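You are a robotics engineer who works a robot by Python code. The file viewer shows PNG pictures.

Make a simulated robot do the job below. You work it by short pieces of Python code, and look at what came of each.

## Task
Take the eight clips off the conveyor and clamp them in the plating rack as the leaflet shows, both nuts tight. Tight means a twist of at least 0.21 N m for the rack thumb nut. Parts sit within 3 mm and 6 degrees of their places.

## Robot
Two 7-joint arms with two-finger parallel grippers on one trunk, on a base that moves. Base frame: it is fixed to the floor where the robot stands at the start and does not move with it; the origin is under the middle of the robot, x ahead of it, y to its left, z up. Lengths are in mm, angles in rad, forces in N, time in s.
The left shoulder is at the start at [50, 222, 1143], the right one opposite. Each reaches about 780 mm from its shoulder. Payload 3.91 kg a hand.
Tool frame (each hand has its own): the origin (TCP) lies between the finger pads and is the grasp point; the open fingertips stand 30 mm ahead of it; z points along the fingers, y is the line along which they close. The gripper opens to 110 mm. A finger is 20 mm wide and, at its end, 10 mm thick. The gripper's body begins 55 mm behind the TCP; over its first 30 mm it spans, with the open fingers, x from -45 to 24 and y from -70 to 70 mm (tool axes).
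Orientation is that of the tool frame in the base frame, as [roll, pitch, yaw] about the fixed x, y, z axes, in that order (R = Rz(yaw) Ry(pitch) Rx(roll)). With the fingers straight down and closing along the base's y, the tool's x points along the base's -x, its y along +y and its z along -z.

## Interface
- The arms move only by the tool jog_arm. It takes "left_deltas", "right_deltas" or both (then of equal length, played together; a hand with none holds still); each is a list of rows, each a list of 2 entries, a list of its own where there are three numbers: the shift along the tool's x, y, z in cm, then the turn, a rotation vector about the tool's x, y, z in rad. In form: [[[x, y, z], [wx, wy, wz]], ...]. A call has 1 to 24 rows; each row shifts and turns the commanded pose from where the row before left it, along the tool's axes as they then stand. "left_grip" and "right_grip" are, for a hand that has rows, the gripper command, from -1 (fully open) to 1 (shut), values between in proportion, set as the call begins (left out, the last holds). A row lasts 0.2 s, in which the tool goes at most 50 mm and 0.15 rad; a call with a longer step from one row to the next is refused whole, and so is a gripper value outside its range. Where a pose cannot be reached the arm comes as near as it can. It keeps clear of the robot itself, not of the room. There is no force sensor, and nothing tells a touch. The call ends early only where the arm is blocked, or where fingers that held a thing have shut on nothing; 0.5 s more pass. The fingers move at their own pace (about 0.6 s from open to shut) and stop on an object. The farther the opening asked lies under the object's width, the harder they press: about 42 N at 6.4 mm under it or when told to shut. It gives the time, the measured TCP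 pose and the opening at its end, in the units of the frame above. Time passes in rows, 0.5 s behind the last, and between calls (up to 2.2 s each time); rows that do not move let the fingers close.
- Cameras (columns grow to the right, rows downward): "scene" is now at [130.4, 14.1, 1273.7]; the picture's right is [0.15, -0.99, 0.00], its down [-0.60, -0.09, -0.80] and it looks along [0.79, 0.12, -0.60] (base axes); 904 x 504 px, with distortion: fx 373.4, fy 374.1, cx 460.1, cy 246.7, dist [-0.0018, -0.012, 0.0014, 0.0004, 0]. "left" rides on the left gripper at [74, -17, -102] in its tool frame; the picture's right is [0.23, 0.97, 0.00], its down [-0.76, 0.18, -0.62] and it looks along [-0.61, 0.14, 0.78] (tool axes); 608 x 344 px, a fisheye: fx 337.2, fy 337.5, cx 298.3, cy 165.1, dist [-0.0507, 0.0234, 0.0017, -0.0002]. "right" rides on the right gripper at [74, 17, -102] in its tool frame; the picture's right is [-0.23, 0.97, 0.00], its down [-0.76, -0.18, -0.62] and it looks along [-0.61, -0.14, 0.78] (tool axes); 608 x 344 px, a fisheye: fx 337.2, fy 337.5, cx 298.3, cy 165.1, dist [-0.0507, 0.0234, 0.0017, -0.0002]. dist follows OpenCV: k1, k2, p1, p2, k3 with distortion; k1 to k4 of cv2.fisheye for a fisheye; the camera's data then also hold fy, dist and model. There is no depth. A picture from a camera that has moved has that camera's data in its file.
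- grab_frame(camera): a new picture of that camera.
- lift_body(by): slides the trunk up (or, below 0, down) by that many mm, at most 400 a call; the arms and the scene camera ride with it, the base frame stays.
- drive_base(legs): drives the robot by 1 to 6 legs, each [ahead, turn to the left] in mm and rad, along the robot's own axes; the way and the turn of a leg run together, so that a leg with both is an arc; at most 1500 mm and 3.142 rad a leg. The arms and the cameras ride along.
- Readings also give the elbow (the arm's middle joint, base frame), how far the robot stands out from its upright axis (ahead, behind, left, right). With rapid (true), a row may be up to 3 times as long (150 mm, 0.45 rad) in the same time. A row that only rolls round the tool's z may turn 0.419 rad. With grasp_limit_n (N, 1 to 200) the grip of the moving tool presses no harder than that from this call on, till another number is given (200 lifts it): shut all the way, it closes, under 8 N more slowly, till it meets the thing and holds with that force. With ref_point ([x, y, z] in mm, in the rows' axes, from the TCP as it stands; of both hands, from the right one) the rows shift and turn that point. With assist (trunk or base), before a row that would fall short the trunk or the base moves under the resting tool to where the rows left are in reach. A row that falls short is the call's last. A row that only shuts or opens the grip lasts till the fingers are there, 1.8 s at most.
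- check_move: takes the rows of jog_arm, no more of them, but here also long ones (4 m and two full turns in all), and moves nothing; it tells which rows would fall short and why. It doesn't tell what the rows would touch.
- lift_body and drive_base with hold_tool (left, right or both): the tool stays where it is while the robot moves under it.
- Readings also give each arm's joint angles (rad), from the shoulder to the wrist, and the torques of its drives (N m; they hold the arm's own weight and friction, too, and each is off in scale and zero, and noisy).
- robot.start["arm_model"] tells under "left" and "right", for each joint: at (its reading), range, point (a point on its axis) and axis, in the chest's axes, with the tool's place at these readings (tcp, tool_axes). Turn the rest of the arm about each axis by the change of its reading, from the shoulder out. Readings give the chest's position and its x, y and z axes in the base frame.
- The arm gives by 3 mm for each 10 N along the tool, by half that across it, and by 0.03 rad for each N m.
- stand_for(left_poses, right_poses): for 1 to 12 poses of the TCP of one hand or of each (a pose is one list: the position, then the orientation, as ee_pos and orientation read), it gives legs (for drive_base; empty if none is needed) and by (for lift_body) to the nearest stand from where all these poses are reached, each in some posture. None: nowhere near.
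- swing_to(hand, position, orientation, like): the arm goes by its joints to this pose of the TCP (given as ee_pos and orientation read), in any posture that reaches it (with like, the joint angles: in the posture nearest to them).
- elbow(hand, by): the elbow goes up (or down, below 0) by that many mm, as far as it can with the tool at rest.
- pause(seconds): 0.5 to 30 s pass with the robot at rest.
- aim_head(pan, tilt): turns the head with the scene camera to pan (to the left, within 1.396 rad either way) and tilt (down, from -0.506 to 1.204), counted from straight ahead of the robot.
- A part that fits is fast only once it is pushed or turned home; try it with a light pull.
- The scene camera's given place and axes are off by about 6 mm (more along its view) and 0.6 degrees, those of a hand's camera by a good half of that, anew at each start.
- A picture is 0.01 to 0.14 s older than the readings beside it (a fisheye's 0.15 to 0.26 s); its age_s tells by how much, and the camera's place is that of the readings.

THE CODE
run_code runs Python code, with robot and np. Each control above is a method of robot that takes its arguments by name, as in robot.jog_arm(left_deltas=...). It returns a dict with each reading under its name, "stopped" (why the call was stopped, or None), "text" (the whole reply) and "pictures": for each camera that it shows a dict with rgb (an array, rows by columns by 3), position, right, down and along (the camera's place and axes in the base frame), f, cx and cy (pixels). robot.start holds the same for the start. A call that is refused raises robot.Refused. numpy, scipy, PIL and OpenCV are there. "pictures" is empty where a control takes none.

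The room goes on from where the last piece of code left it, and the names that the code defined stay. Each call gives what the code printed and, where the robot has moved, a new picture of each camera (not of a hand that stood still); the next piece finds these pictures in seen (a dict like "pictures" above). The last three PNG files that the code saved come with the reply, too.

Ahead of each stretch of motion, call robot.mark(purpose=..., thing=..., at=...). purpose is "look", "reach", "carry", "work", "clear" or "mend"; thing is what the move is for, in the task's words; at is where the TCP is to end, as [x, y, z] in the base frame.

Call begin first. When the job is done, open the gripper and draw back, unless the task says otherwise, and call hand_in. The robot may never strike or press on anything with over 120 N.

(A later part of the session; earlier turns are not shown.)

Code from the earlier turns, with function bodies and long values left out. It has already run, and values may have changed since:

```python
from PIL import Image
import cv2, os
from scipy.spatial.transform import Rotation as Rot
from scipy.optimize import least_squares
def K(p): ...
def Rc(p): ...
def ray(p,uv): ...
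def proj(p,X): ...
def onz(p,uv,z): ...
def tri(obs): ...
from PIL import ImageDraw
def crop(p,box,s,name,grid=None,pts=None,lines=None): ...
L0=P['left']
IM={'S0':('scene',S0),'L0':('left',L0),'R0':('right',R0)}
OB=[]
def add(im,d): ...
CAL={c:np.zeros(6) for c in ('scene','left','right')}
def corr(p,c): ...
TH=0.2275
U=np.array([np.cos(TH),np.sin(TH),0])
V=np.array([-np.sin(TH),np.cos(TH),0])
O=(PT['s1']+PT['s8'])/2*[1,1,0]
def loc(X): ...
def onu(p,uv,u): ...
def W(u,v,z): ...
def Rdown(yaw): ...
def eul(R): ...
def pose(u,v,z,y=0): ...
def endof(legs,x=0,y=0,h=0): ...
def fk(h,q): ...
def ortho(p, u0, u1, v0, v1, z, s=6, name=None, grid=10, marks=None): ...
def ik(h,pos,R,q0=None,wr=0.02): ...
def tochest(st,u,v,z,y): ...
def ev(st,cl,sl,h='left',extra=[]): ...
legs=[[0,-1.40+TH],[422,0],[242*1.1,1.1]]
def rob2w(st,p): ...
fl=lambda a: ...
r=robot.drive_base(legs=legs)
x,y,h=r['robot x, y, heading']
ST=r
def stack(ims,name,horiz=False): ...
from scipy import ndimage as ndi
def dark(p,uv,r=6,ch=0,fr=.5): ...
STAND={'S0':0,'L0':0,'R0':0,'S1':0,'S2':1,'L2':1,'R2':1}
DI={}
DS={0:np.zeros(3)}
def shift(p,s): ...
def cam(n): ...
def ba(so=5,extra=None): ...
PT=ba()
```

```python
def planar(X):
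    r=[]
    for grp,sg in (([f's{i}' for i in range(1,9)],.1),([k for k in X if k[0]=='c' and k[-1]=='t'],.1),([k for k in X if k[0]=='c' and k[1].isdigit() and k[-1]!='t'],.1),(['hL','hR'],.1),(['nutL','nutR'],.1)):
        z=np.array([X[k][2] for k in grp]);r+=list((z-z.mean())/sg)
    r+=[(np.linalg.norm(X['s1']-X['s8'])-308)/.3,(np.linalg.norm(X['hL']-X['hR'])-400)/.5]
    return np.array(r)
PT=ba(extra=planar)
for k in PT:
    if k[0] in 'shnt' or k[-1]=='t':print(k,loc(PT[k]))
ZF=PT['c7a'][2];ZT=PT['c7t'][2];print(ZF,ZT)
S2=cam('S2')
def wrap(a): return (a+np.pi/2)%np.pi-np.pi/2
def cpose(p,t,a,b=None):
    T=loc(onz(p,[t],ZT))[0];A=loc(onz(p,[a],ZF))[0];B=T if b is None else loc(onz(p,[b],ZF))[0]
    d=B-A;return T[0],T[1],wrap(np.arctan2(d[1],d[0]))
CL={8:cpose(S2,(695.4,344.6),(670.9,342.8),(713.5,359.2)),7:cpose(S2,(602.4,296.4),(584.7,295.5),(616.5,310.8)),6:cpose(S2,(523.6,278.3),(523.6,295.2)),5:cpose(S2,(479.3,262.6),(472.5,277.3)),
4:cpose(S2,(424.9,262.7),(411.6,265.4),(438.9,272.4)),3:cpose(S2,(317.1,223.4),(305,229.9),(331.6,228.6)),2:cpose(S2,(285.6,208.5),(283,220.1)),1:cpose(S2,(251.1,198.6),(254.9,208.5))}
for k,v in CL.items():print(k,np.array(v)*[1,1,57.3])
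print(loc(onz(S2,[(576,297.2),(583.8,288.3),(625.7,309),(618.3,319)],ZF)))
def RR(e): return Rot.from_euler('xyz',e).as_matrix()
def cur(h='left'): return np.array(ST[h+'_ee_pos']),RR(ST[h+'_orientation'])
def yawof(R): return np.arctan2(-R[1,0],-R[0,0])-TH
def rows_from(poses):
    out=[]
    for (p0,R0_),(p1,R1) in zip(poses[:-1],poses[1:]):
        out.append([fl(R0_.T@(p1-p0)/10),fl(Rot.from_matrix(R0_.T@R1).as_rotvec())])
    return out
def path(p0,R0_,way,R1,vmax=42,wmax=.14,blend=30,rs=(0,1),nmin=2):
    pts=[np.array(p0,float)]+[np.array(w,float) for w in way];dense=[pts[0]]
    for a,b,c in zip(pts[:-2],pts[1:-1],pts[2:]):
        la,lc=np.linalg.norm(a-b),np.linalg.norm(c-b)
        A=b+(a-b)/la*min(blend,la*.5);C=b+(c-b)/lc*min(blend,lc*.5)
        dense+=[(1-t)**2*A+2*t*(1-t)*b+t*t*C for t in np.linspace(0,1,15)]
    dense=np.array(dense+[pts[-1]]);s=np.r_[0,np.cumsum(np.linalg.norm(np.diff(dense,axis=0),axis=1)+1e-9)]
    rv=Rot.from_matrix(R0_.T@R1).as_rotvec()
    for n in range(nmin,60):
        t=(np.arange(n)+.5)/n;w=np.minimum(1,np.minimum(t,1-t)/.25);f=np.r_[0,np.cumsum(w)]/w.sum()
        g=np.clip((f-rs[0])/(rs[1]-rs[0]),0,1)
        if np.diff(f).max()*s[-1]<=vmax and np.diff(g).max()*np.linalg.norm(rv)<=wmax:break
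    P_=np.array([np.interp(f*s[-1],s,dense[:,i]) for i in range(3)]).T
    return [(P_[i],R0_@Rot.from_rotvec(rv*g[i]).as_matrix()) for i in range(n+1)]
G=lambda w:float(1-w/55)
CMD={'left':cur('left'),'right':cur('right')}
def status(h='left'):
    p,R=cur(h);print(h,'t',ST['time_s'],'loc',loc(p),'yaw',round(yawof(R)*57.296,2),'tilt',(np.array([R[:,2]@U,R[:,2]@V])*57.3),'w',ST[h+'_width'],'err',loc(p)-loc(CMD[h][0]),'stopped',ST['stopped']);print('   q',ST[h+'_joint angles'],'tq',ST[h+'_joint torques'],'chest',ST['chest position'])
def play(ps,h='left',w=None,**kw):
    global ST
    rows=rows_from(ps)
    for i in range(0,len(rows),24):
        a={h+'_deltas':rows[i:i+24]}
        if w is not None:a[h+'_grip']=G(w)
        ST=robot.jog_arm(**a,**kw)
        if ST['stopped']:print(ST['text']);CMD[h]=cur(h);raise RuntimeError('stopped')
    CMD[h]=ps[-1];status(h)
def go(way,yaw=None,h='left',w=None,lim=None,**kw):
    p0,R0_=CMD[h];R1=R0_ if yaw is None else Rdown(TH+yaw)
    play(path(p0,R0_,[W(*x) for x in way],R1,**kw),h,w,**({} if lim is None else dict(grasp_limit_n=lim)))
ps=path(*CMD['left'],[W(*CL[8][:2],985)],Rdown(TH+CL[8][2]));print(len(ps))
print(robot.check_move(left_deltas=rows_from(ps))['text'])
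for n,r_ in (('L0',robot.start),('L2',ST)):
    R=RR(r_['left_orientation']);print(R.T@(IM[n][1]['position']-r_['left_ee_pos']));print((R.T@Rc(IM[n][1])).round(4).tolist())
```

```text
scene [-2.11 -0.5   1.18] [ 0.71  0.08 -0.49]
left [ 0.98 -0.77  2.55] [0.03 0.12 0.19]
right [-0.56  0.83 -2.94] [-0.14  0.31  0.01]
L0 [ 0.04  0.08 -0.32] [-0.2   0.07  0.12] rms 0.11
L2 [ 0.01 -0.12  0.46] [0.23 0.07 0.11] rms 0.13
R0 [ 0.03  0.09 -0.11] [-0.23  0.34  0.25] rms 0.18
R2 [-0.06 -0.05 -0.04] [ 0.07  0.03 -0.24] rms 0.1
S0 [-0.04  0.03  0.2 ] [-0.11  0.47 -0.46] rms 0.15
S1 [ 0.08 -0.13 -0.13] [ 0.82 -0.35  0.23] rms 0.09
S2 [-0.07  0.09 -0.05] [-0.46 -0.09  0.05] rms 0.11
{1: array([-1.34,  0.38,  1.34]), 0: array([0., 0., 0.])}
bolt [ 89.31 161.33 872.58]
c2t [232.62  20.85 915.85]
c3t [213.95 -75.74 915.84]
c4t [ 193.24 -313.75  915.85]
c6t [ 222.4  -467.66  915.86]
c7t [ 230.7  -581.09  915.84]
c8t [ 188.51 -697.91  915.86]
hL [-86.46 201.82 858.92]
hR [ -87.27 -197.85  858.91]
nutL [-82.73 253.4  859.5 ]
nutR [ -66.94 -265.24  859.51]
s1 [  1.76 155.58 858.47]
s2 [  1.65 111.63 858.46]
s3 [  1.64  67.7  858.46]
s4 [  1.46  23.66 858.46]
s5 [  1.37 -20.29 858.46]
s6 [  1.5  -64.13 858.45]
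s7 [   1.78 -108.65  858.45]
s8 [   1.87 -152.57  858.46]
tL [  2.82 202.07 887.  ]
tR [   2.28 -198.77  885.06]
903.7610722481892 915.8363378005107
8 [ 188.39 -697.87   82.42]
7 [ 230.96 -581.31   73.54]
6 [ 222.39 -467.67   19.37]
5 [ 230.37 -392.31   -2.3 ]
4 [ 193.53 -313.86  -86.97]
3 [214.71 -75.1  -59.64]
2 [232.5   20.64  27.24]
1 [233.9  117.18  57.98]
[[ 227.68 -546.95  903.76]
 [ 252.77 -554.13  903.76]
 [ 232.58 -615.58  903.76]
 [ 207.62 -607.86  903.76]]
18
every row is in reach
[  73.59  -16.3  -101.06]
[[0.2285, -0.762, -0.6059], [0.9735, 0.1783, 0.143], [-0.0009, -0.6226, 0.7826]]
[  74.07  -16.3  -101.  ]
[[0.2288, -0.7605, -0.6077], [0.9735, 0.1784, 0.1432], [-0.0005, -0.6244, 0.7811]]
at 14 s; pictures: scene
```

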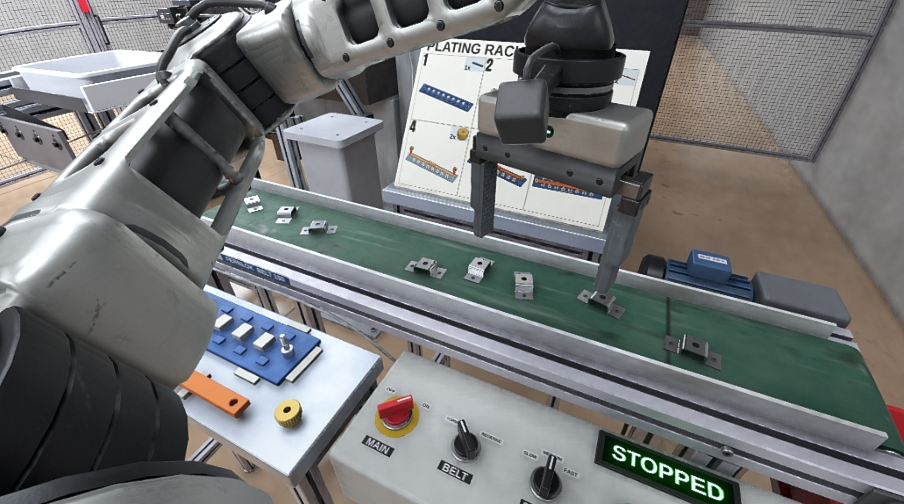

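```python
robot.mark(purpose='reach',thing='clip',at=fl(W(*CL[8][:2],935)))
go([(*CL[8][:2],970)],CL[8][2],w=42)
```

```text
left t 17.4 loc [ 189.15 -696.56  967.7 ] yaw 82.4 tilt [-0.13  0.13] w 41.8 err [ 0.76  1.31 -2.3 ] stopped None
   q [1.67, 0.176, -1.696, 1.098, 1.707, -1.522, 2.628] tq [21.8, 1.03, 4.03, -0.31, -0.07, 0.19, -0.12] chest [372.0, -526.6, 1144.5]
at 17 s; pictures: scene, left
```

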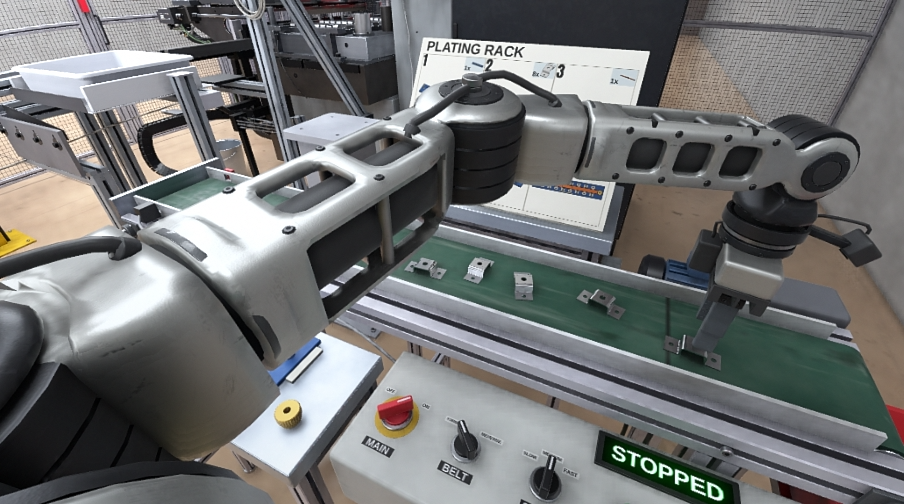

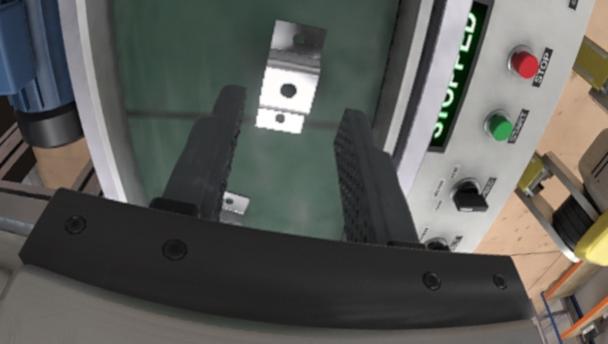

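```python
NS=1
def snap(n,c='left'):
    IM[n]=(c,robot.grab_frame(camera=c)['pictures'][c]);STAND[n]=NS;EE[n]=cur(c) if c!='scene' else cur('left');return cam(n)
EE={}
def clipwire():
    prof=[(-32,1),(-15,1),(-15,13),(15,13),(15,1),(32,1)]
    L=[[(a,s*13,z) for a,z in prof] for s in(1,-1)]+[[(a,13,z),(a,-13,z)] for a,z in (prof[0],prof[-1])]
    t=np.linspace(0,2*np.pi,20)
    L+=[np.c_[c+r*np.cos(t),r*np.sin(t),z+0*t] for c,r,z in((0,4,13),(24,2.6,1),(-24,2.6,1))]
    return [np.array(l,float) for l in L]
def clipW(u,v,y,z0):
    Rz=Rot.from_euler('z',TH+y).as_matrix();return [l@Rz.T+W(u,v,z0) for l in clipwire()]
def fingerW(p,R,w):
    L=[]
    for s in(1,-1):
        L.append(np.array([(10,s*w/2,-30),(10,s*w/2,30),(-10,s*w/2,30),(-10,s*w/2,-30)]));L.append(np.array([(10,s*w/2,30),(10,s*(w/2+10),30),(10,s*(w/2+10),10)]))
    return [l@R.T+p for l in L]
c=snap('L3');s=snap('S3','scene')
print(np.abs(c['rgb'].astype(float)-seen['left']['rgb']).mean(),IM['L3'][1]['position'],seen['left']['position'])
p,R=cur();print(R.T@(IM['L3'][1]['position']-p));print((R.T@Rc(IM['L3'][1])).round(4).tolist())
Ls=clipW(*CL[8],ZF-1)+fingerW(p,R,41.8)
crop(c,(180,5,420,200),6,'a.png',10,lines=[proj(c,l) for l in Ls])
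crop(s,(650,280,770,380),9,'b.png',10,lines=[proj(s,l) for l in Ls])
```

```text
4.977945863933089 [ 935.1 -584.5 1071.7] [ 935.1 -584.5 1071.7]
[  73.22  -17.66 -104.19]
[[0.228, -0.7627, -0.6053], [0.9737, 0.1786, 0.1418], [-0.0001, -0.6217, 0.7833]]
at 17 s; pictures: a.png, b.png
```

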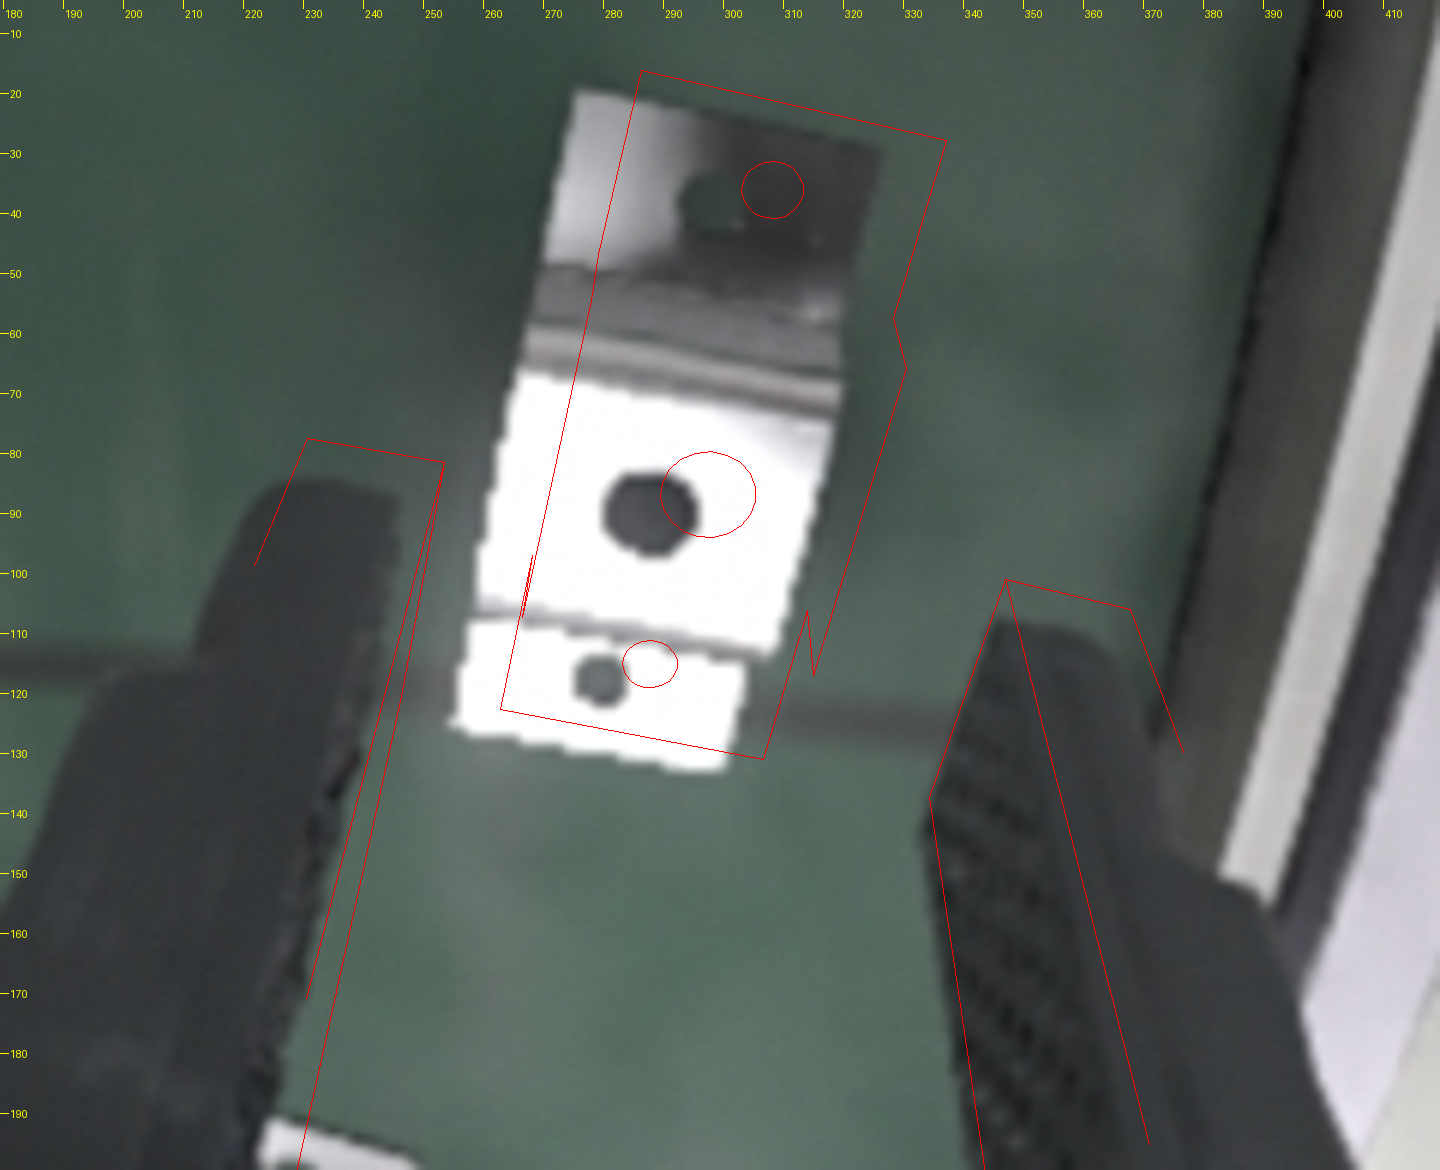

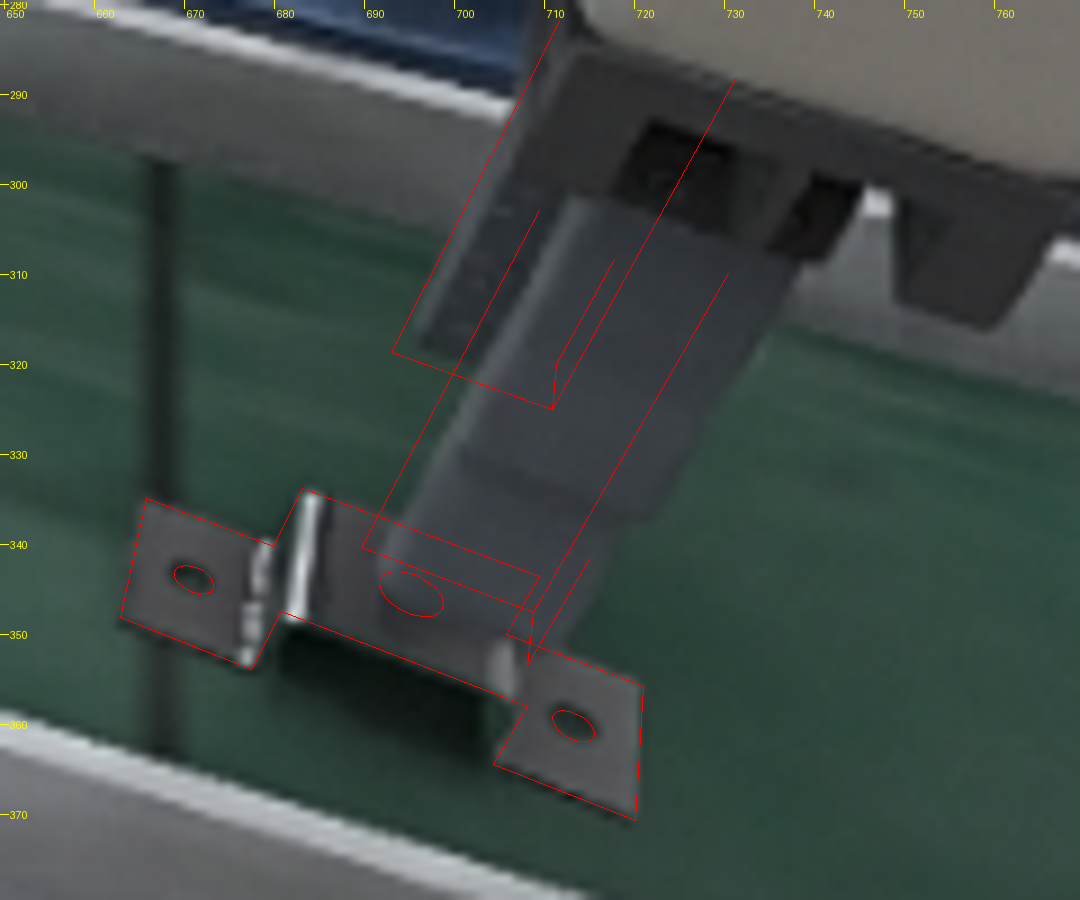

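```python
RM={'left':Rc(dict(right=[0.2284,0.9736,0],down=[-0.7618,0.1787,-0.6227],along=[-0.6062,0.1422,0.7825])),'right':Rc(dict(right=[-0.2284,0.9736,0],down=[-0.7618,-0.1787,-0.6227],along=[-0.6062,-0.1422,0.7825]))}
TM={'left':np.array([74,-17.3,-102]),'right':np.array([74,17.3,-102])}
def tcp_of(n):
    h,p=IM[n];R=Rc(p)@RM[h].T;return p['position']-R@TM[h],R
def toolcam(n,c=None):
    h,p=IM[n];q=dict(p);q['position']=TM[h];q['right'],q['down'],q['along']=RM[h].T
    return corr(q,CAL[h] if c is None else c)
def fkw(r,h='left'):
    p,R,_,_=fk(h,r[h+'_joint angles']);A=np.array(r['chest axes']).T;return A@p+r['chest position'],A@R
print(loc(tcp_of('L2')[0]),loc(tcp_of('L3')[0]),loc(fkw(ST)[0]),loc([739.8,-361.7,1110.3]))
def gam(p,g=.55): q=dict(p);q['rgb']=(255*(p['rgb']/255.)**g).astype(np.uint8);return q
L3=IM['L3'][1];L2=IM['L2'][1]
stack([stack([crop(gam(L3),(205,75,265,145),10,None,5),crop(gam(L3),(322,95,382,165),10,None,5)],None,True),stack([crop(gam(L0),(130,62,190,132),10,None,5),crop(gam(L0),(390,112,450,182),10,None,5)],None,True)],'a.png')
```

```text
[  57.62 -509.55 1109.46] [ 189.64 -695.96  969.79] [ 188.72 -697.96  969.42] [  57.19 -510.6  1110.3 ]
at 17 s; pictures: a.png
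```

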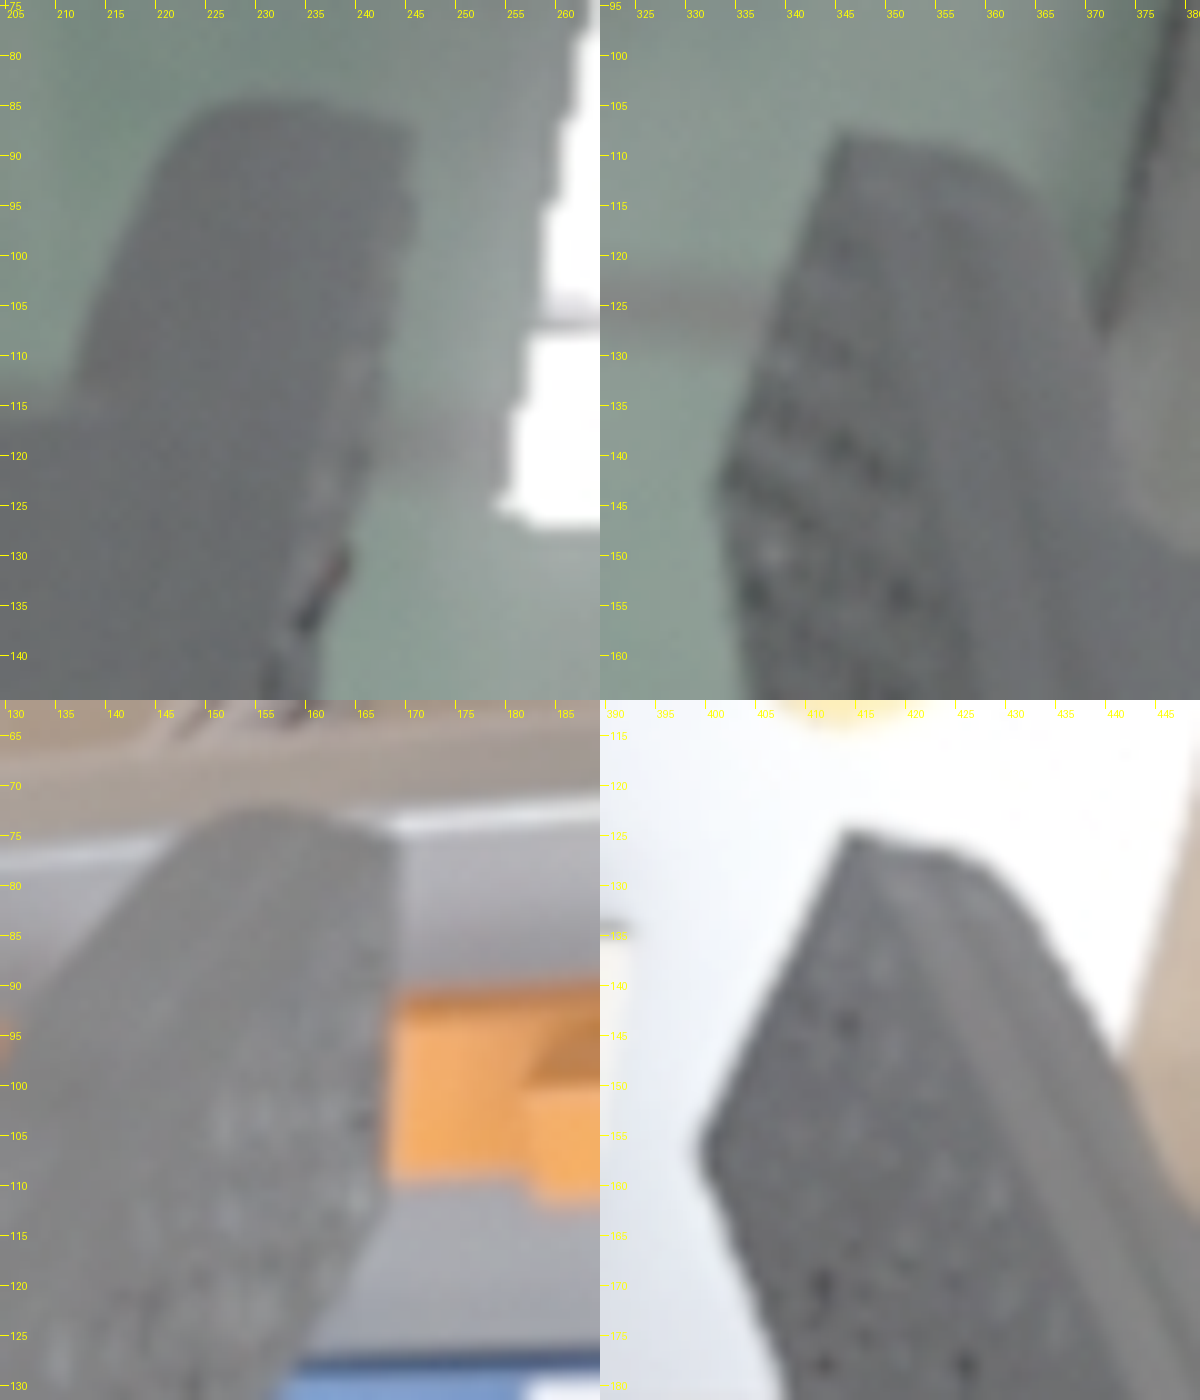

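```python
FO=[((10,-1,41.8),(246,86.5)),((10,1,41.8),(345.3,107)),((-10,1,41.8),(332.5,142.7)),((10,-1,110.2),(169.7,75)),((-10,-1,110.2),(168,112)),((10,1,110.2),(413.7,123.9)),((-10,1,110.2),(399.2,156.3))]
def fres(c,dw,dz=0):
    return (proj(toolcam('L0',c),[(x,s*(w+dw)/2,30+dz) for (x,s,w),_ in FO])-np.array([uv for _,uv in FO])).ravel()
sol=least_squares(lambda x:np.r_[fres(x[:6],x[6])/.4,x[:3]/2.5,x[3:6]/.004],np.zeros(7));print(sol.x[:3],sol.x[3:6]*57.3,sol.x[6],fres(sol.x[:6],sol.x[6]))
DW=sol.x[6]
add('L3',dict(c8t=(287.8,90.1),c8a=(279.4,117.8),c8b=(297.5,38.7),c8c=(275.6,19.2),c8d=(327,29.5),c8e=(254.7,125.5),c8f=(299.8,133)))
add('S2',dict(c8a=(670.9,342.8),c8b=(713.5,359.2)))
import inspect
def ba(so=5,extra=None,quiet=False):
    from collections import Counter
    from scipy.sparse import lil_matrix
    cnt=Counter(o[1] for o in OB);names=sorted(k for k in cnt if cnt[k]>1);ix={k:i for i,k in enumerate(names)}
    X0=np.array([PT[n] if n in PT else tri([(cam(i),uv) for i,k,uv in OB if k==n])[0] for n in names])
    cs=['scene','left','right'];ims=sorted({o[0] for o in OB if o[1] in ix});sts=sorted({STAND[i] for i in ims}-{0})
    by={n:(np.array([ix[k] for i,k,uv in OB if i==n and k in ix]),np.array([uv for i,k,uv in OB if i==n and k in ix])) for n in ims}
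    def un(x):
        c={k:x[6*i:6*i+6] for i,k in enumerate(cs)};o=18
        d={k:x[o+6*i:o+6*i+6] for i,k in enumerate(ims)};o+=6*len(ims)
        s={k:x[o+3*i:o+3*i+3] for i,k in enumerate(sts)};o+=3*len(sts);s[0]=np.zeros(3)
        return c,d,s,x[o:].reshape(-1,3)
    def res(x):
        c,d,s,X=un(x);r=[]
        for n in ims:
            k,p=IM[n];cc=shift(corr(p,c[k]+d[n]),s[STAND[n]])
            r.append(((proj(cc,X[by[n][0]])-by[n][1])/0.25).ravel())
        for k in cs:
            f=1 if k=='scene' else .55
            r+=[c[k][:3]/(4*f),c[k][3:]/(0.007*f)]
        for n in ims: r+=[d[n][:3]/.7,d[n][3:]/.0012]
        for k in sts: r+=[s[k]/[so,so,so*.001]]
        r+=[fres(c['left'],DW)/.5]
        if extra: r+=[extra(dict(zip(names,X)))]
        return np.concatenate(r)
    x0=np.concatenate([CAL[k] for k in cs]+[DI.get(n,np.zeros(6)) for n in ims]+[DS.get(k,np.zeros(3)) for k in sts]+[X0.ravel()])
    sol=least_squares(res,x0,x_scale='jac');c,d,s,X=un(sol.x)
    CAL.update(c);DI.update(d);DS.update(s)
    for k in cs:print(k,CAL[k][:3],CAL[k][3:]*57.3)
    for n in ims:print(n,d[n][:3],d[n][3:]*1000,'rms',np.sqrt(np.mean((proj(cam(n),X[by[n][0]])-by[n][1])**2)).round(2))
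    print({k:v*[1,1,1000] for k,v in s.items()},fres(CAL['left'],DW))
    return dict(zip(names,X))
PT=ba(so=1,extra=planar)
for k in PT:
    if k[0] in 'shnt' or k[-1]=='t' or k[:2]=='c8':print(k,loc(PT[k]))
```

```text
[ 3.2  -1.27  3.08] [-0.12 -0.09  0.09] 2.3077397646855404 [-0.36 -0.13  0.35 -0.24  0.38  0.45  0.05 -0.92  0.4   0.97  0.26 -0.42 -1.12  0.33]
scene [-2.86 -1.03  2.22] [ 0.69 -0.   -0.57]
left [ 2.56 -1.23  3.14] [-0.1   0.14  0.12]
right [ 0.95  1.   -2.51] [-0.17  0.35 -0.05]
L0 [-0.2   0.09 -0.13] [-0.08 -0.02  0.01] rms 0.11
L2 [0.34 0.11 0.8 ] [-0.07  0.52 -0.1 ] rms 0.13
L3 [ 0.75 -0.3  -0.33] [0.11 0.3  0.17] rms 0.06
R0 [ 0.02  0.06 -0.06] [-0.25  0.24  0.12] rms 0.18
R2 [ 0.07  0.04 -0.19] [-0.05  0.35 -0.22] rms 0.1
S0 [-0.09  0.13  0.17] [-0.09  0.64 -0.06] rms 0.15
S1 [ 0.08 -0.04 -0.32] [ 0.74 -0.39 -0.08] rms 0.09
S2 [-0.07 -0.12  0.22] [-0.3  -0.25 -0.16] rms 0.12
{1: array([0.05, 0.18, 0.15]), 0: array([0., 0., 0.])} [-0.28 -0.14  0.43 -0.21  0.38  0.48 -0.02 -0.99  0.23  0.98  0.2  -0.4  -1.23  0.33]
bolt [ 90.32 162.97 872.03]
c2t [234.11  22.69 915.18]
c3t [215.53 -74.01 915.17]
c4t [ 195.22 -312.2   915.18]
c6t [ 224.63 -466.21  915.19]
c7t [ 233.08 -579.79  915.17]
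c8a [ 194.32 -672.77  903.01]
c8b [ 188.53 -720.79  903.01]
c8t [ 191.17 -696.77  915.19]
hL [-85.72 203.1  858.38]
hR [ -85.87 -196.66  858.37]
nutL [-82.07 254.73 858.97]
nutR [ -65.43 -264.05  858.98]
s1 [  2.62 157.02 857.99]
s2 [  2.59 113.08 857.98]
s3 [  2.65  69.14 857.98]
s4 [  2.54  25.09 857.97]
s5 [  2.53 -18.89 857.98]
s6 [  2.73 -62.76 857.97]
s7 [   3.08 -107.26  857.97]
s8 [   3.24 -151.17  857.98]
tL [  3.63 203.57 886.46]
tR [   3.79 -197.44  884.52]
at 17 s; pictures: none, as the robot has not moved
```

```python
def seg(a,b,step=1.5,m=1.):
    a,b=np.array(a,float),np.array(b,float);L=np.linalg.norm(b-a);t=(b-a)/L
    s=np.linspace(m,L-m,max(2,int(L/step)));return np.c_[a+s[:,None]*t,np.tile(t,(len(s),1))]
def circ(c,r,n=20,a0=0,a1=2*np.pi):
    t=np.linspace(a0,a1,n,endpoint=False);return np.c_[c[0]+r*np.cos(t),c[1]+r*np.sin(t),c[2]+0*t,-np.sin(t),np.cos(t),0*t]
def edgefit(c,model,x0,rng=(8,4,2.5,2),prior=None,thr=4,mask=None):
    img=cv2.GaussianBlur(c['rgb'].astype(np.float32),(0,0),.6);x=np.array(x0,float)
    for rg in rng:
        M=model(x);a=proj(c,M[:,:3]);b=proj(c,M[:,:3]+M[:,3:]*.1);t=b-a;t/=np.linalg.norm(t,axis=1,keepdims=True);n=np.c_[-t[:,1],t[:,0]]
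        s=np.arange(-rg-.5,rg+.51,.125);pts=(a[:,None]+s[None,:,None]*n[:,None]).astype(np.float32)
        v=cv2.remap(img,pts[...,0],pts[...,1],cv2.INTER_CUBIC)
        g=np.linalg.norm(v[:,8:]-v[:,:-8],axis=2);s2=s[4:-4]
        i=np.argmax(g**.5*np.exp(-(s2/rg)**2*.3),1);ok=(g[np.arange(len(g)),i]>thr)&(i>0)&(i<len(s2)-1)
        H,Wd=img.shape[:2];ok&=(a[:,0]>rg+2)&(a[:,0]<Wd-rg-3)&(a[:,1]>rg+2)&(a[:,1]<H-rg-3)
        if mask is not None: ok&=mask[np.clip(a[:,1].round().astype(int),0,H-1),np.clip(a[:,0].round().astype(int),0,Wd-1)]
        e=a+s2[i][:,None]*n
        def f(x):
            r=((proj(c,model(x)[ok,:3])-e[ok])*n[ok]).sum(1)
            return r if prior is None else np.r_[r,prior(x)]
        sol=least_squares(f,x,loss='cauchy',f_scale=max(.4,rg/5));x=sol.x
    return x,int((np.abs(sol.fun)<.7).sum()),len(M),round(float(np.median(np.abs(sol.fun))),2)
# clip edges, z measured downward from its top (tool axes)
CE=np.vstack([seg((s*17,t*13,12.3),(s*32,t*13,12.3)) for s in(1,-1) for t in(1,-1) if s==1]+[seg((-22,t*13,12.2),(-32,t*13,12.2)) for t in(1,-1)]+[seg((-12,t*13,0),(12,t*13,0)) for t in(1,-1)]+[seg((32,-13,12.5),(32,13,12.5)),seg((-32,-13,12),(-32,13,12))]+[circ((0,0,0.3),4,28),circ((24,0,12.3),2.6,16),circ((-24,0,12.3),2.6,16)])
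def place(E,t,rv):
    R=cv2.Rodrigues(np.array(rv,float))[0];return np.c_[E[:,:3]@R.T+t,E[:,3:]@R.T]
def clipm(x): return place(CE,x[:3],[0,0,x[3]/57.296])
def dots(c,M,box,s,name=None):
    im=crop(c,box,s,None,10);d=ImageDraw.Draw(im)
    for u,v in proj(c,M[:,:3]):
        x,y=(u-box[0]+.5)*s,(v-box[1]+.5)*s;d.ellipse([x-1,y-1,x+1,y+1],fill='red')
    if name:im.save(name)
    return im
tc=toolcam('L3');g=onz(tc,[(287.8,90.1)],54.4)[0];print(g)
x,*q=edgefit(tc,clipm,[*g,0],rng=(4,2.5,2));print(x,q)
dots(tc,clipm(x),(220,5,380,145),6,'a.png')
```

```text
[ 0.32 -2.3  54.4 ]
[ 1.18 -2.43 52.53 -0.92] [149, 158, 0.24]
at 17 s; pictures: a.png
```

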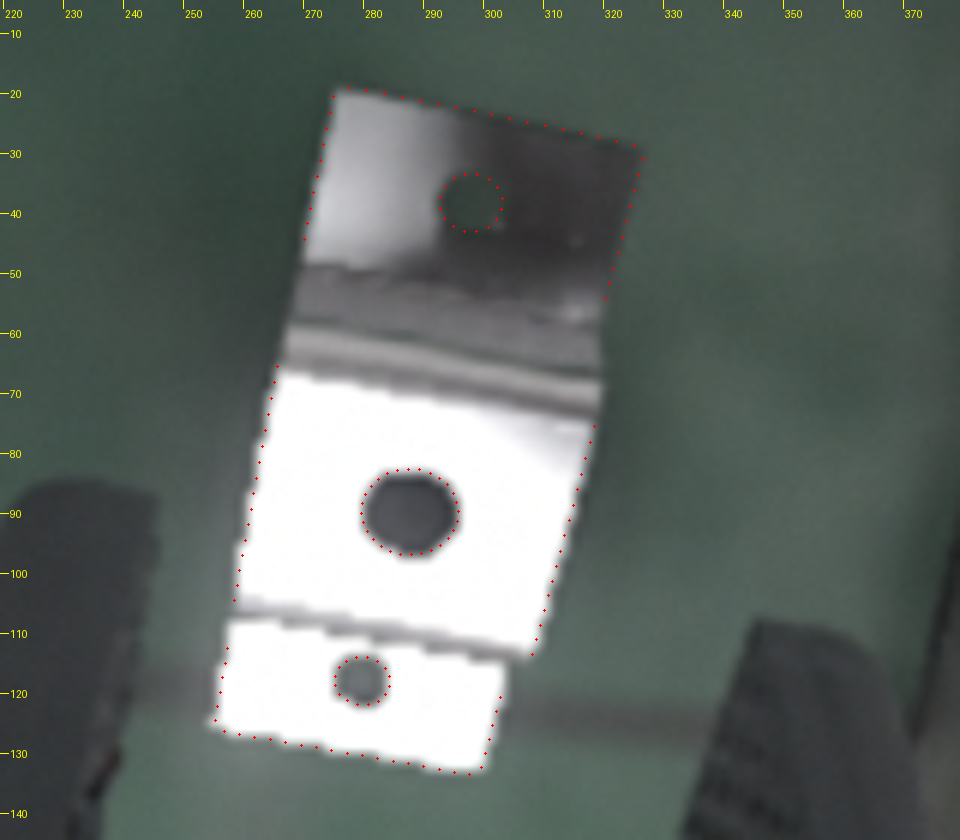

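```python
def rel(d,dyaw=0,h='left',w=None,lim=None,via=None,**kw):
    p0,R0_=CMD[h];R1=R0_@Rot.from_euler('z',np.radians(dyaw)).as_matrix()
    way=([p0+R0_@np.array(via,float)] if via is not None else [])+[p0+R0_@np.array(d,float)]
    play(path(p0,R0_,way,R1,**kw),h,w,**({} if lim is None else dict(grasp_limit_n=lim)))
def grip(w,h='left',lim=None):
    play([CMD[h],CMD[h]],h,w,**({} if lim is None else dict(grasp_limit_n=lim)))
rel((0.7,-2.4,34),-0.9,vmax=14)
grip(0,lim=25)
snap('L4');tc=toolcam('L4');x,*q=edgefit(tc,clipm,[0,0,19,0]);print(x,q,loc(tcp_of('L4')[0]),loc(fkw(ST)[0]),loc(CMD['left'][0]))
dots(tc,clipm(x),(200,50,400,210),6,'a.png')
```

```text
left t 18.6 loc [ 191.99 -698.04  934.  ] yaw 83.31 tilt [0.05 0.11] w 41.8 err [ 1.31  0.84 -2.  ] stopped None
   q [1.607, 0.166, -1.714, 1.075, 1.667, -1.47, 2.637] tq [21.9, 0.85, 3.89, -0.02, -0.02, 0.15, -0.04] chest [372.1, -526.6, 1144.5]
left t 19.6 loc [ 191.93 -697.82  934.5 ] yaw 83.31 tilt [0.05 0.11] w 25.2 err [ 1.26  1.06 -1.5 ] stopped None
   q [1.607, 0.168, -1.712, 1.077, 1.667, -1.471, 2.637] tq [22.16, 0.79, 3.97, -0.41, 0.0, 0.16, -0.06] chest [372.0, -526.6, 1144.5]
[ 0.23 -0.17 18.87  0.04] [130, 158, 0.28] [ 191.06 -698.77  935.66] [ 191.83 -698.23  935.05] [ 190.67 -698.88  936.  ]
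at 20 s; pictures: scene, left, a.png
```

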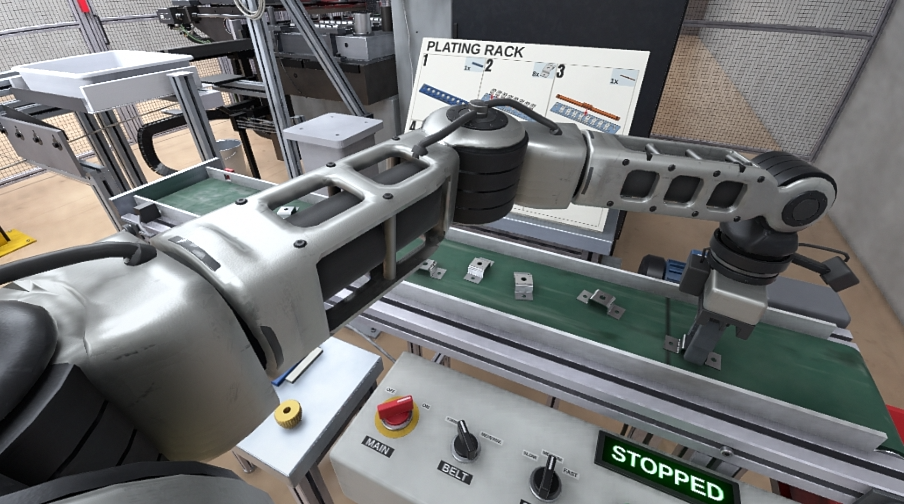

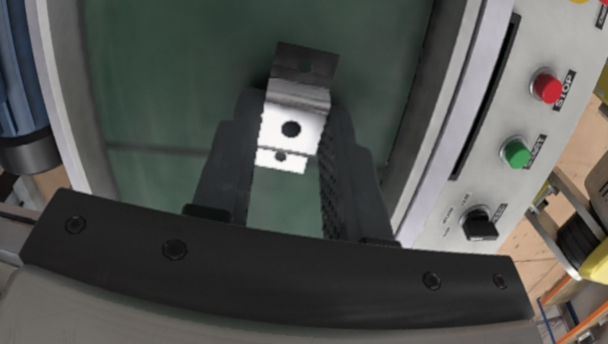

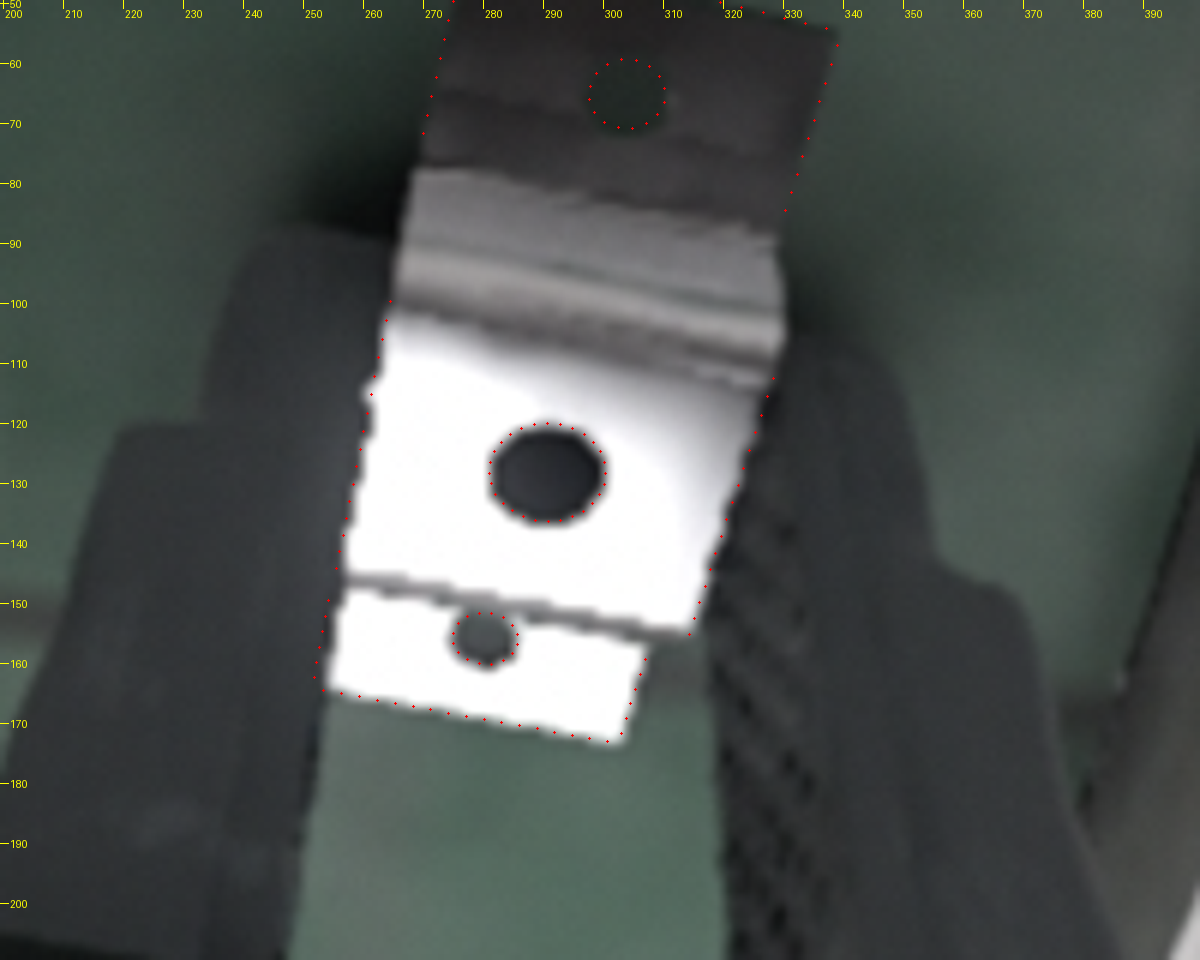

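```python
SL={i:np.array([2.6+.08*(i-1),157-44.03*(i-1)]) for i in range(1,9)}
def here(h='left'): return loc(CMD[h][0])
robot.mark(purpose='carry',thing='clip',at=fl(W(*SL[8],880)))
a=here();way=[(a[0],a[1],1000),(*SL[8],965),(*SL[8],900)]
ps=path(*CMD['left'],[W(*x) for x in way],Rdown(TH),blend=45,rs=(.05,.92),vmax=46);print(len(ps))
ck=robot.check_move(left_deltas=rows_from(ps)[:24])['text'];print(ck)
if 'every row' in ck: play(ps)
snap('L5');tc=toolcam('L5');x,*q=edgefit(tc,clipm,[0,0,19,0]);print(x,q,loc(tcp_of('L5')[0]),loc(fkw(ST)[0]),here())
crop(tc,(100,0,560,230),3.4,'a.png',20)
```

```text
21
every row is in reach
left t 23.9 loc [   2.85 -151.19  899.6 ] yaw 0.06 tilt [0.06 0.03] w 25.2 err [-0.31  0.02 -0.4 ] stopped None
   q [1.728, 2.087, -1.85, 2.058, 1.433, -1.482, 0.267] tq [-0.28, -2.89, 3.91, 1.01, -0.08, 0.19, -0.05] chest [373.0, -525.5, 1142.6]
[-0.99  0.07 20.79 -0.08] [117, 158, 0.29] [   2.95 -150.4   899.96] [   5.03 -150.54  898.53] [   3.16 -151.21  900.  ]
at 24 s; pictures: scene, left, a.png
```

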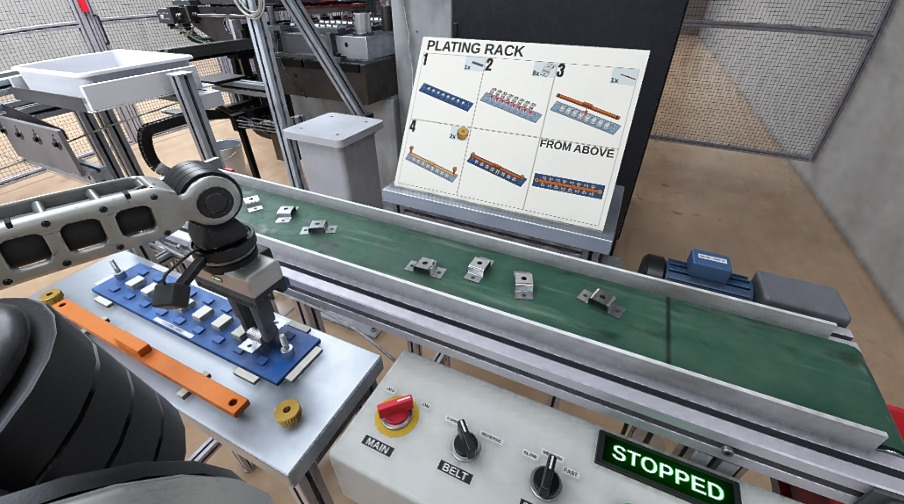

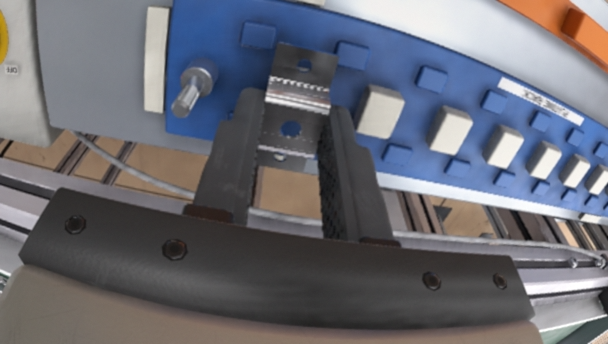

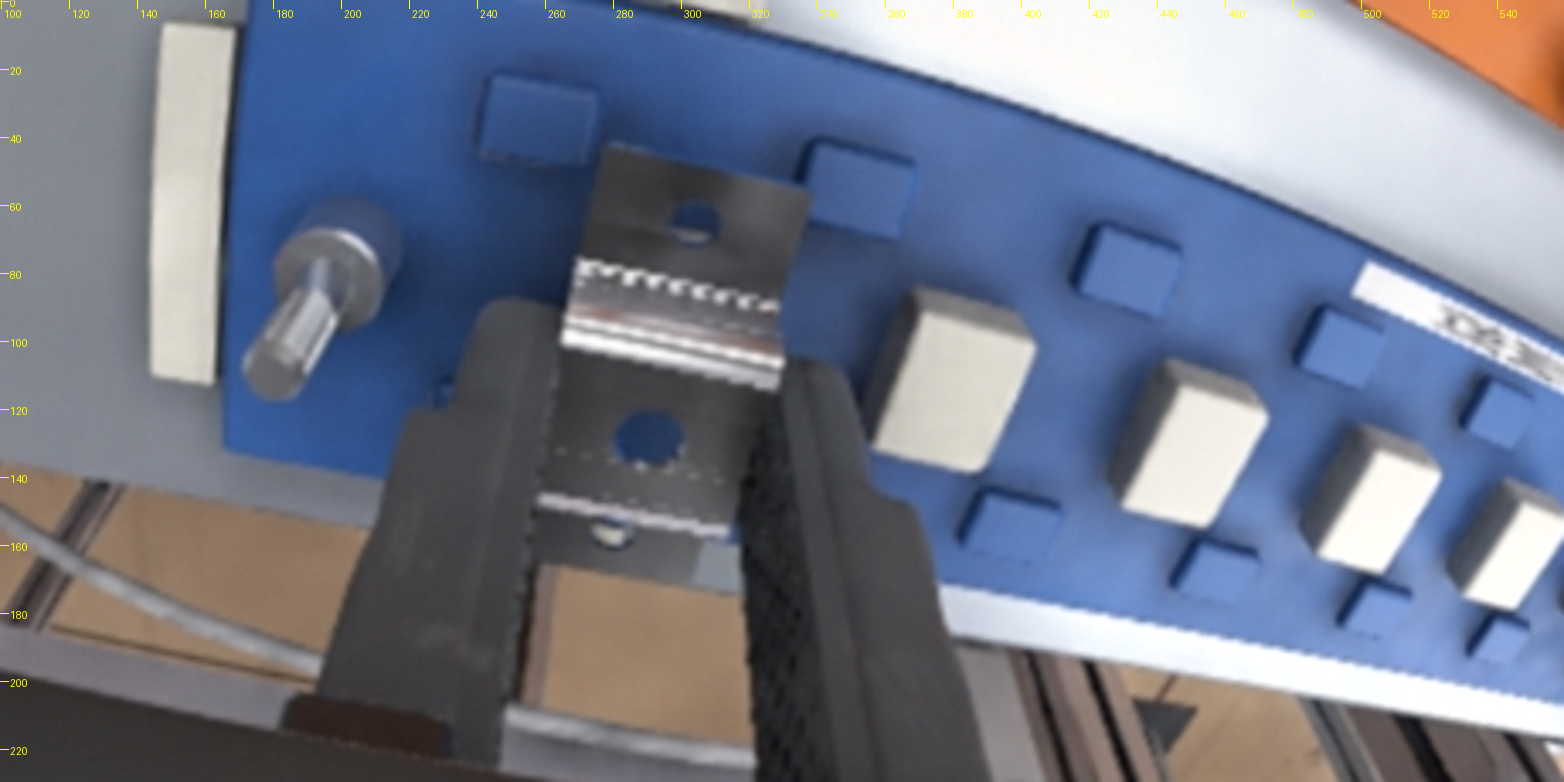

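```python
def rect(cx,cy,a,b,z,m=1.5): return np.vstack([seg((cx-a,cy-b,z),(cx+a,cy-b,z),2,m),seg((cx-a,cy+b,z),(cx+a,cy+b,z),2,m),seg((cx-a,cy-b,z),(cx-a,cy+b,z),2,m),seg((cx+a,cy-b,z),(cx+a,cy+b,z),2,m)])
def rackm(x): return place(np.vstack([rect(0,44*k,x[4],x[5],0) for k in (1,2,3,4,5)]),x[:3],[0,0,x[3]/57.296])
x,*q=edgefit(tc,rackm,[0,0,42,0,13,10],rng=(4,2.5,2,2));print(x,q)
a=dots(tc,rackm(x),(330,70,608,200),5.5)
t=np.linspace(0,6.3,30)
for z in (x[2]-3,x[2]-2,x[2]-1):print('collar',onz(tc,[(196.3,81.3)],z), 'tip',onz(tc,[(180.3,107.7)],z-27))
for dz in (9,10,11,12):print(dz,onz(tc,[(165,131.3),(380,171.5),(520,207),(400,30.8),(500,68.5)],x[2]+dz).ravel())
print(onz(tc,[(244,23),(275.5,28),(272.5,48.5),(240.5,45),(338.5,43),(369,50),(362.5,70)],x[2]+8))
s=snap('S5','scene')
a.save('a.png');crop(s,(390,30,660,235),5.5,'b.png')
```

```text
Traceback (most recent call last):
  File "code23", line 4, in <module>
    x,*q=edgefit(tc,rackm,[0,0,42,0,13,10],rng=(4,2.5,2,2));print(x,q)
         ~~~~~~~^^^^^^^^^^^^^^^^^^^^^^^^^^^^^^^^^^^^^^^^^^^
  File "code20", line 21, in edgefit
    sol=least_squares(f,x,loss='cauchy',f_scale=max(.4,rg/5));x=sol.x
  File "code20", line 19, in f
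    r=((proj(c,model(x)[ok,:3])-e[ok])*n[ok]).sum(1)
               ~~~~~~~~^^^^^^^
IndexError: boolean index did not match indexed array along axis 0; size of axis is 560 but size of corresponding boolean axis is 230
at 24 s; pictures: none, as the robot has not moved
```

```python
def segn(a,b,n=10,m=1.5):
    a,b=np.array(a,float),np.array(b,float);L=np.linalg.norm(b-a);t=(b-a)/L
    s=np.linspace(m,L-m,n);return np.c_[a+s[:,None]*t,np.tile(t,(n,1))]
def rect(cx,cy,a,b,z,n=8): return np.vstack([segn((cx-a,cy-b,z),(cx+a,cy-b,z),n),segn((cx-a,cy+b,z),(cx+a,cy+b,z),n),segn((cx-a,cy-b,z),(cx-a,cy+b,z),n),segn((cx+a,cy-b,z),(cx+a,cy+b,z),n)])
x,*q=edgefit(tc,rackm,[0,0,42,0,13,10],rng=(4,2.5,2,2));print(x,q)
a=dots(tc,rackm(x),(330,70,608,200),5.5)
for z in (x[2]-3,x[2]-2,x[2]-1):print('collar',onz(tc,[(196.3,81.3)],z), 'tip',onz(tc,[(180.3,107.7)],z-27))
for dz in (9,10,11,12):print(dz,onz(tc,[(165,131.3),(380,171.5),(520,207),(400,30.8),(500,68.5)],x[2]+dz).ravel())
print(onz(tc,[(244,23),(275.5,28),(272.5,48.5),(240.5,45),(338.5,43),(369,50),(362.5,70)],x[2]+8))
s=snap('S5','scene')
a.save('a.png');crop(s,(390,30,660,235),5.5,'b.png')
```

```text
[ 0.2   0.14 42.75  0.   14.58  9.24] [123, 160, 0.17]
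collar [[  3.5  -45.98  39.75]] tip [[  4.58 -45.58  12.75]]
collar [[  2.99 -46.21  40.75]] tip [[  3.96 -45.86  13.75]]
collar [[  2.49 -46.44  41.75]] tip [[  3.34 -46.13  14.75]]
9 [-36.57 -65.14  51.75 -37.06  61.75  51.75 -44.95 193.67  51.75  45.77  41.38  51.75  46.57 104.55  51.75]
10 [-37.31 -65.47  52.75 -37.8   62.26  52.75 -45.73 195.05  52.75  45.58  41.75  52.75  46.39 105.34  52.75]
11 [-38.04 -65.81  53.75 -38.53  62.76  53.75 -46.52 196.44  53.75  45.4   42.12  53.75  46.21 106.13  53.75]
12 [-38.77 -66.14  54.75 -39.27  63.27  54.75 -47.31 197.82  54.75  45.21  42.49  54.75  46.03 106.92  54.75]
[[ 31.74 -29.42  50.75]
 [ 32.08 -14.9   50.75]
 [ 21.87 -14.2   50.75]
 [ 20.72 -29.19  50.75]
 [ 31.65  14.77  50.75]
 [ 32.2   29.7   50.75]
 [ 21.41  29.88  50.75]]
at 24 s; pictures: a.png, b.png
```

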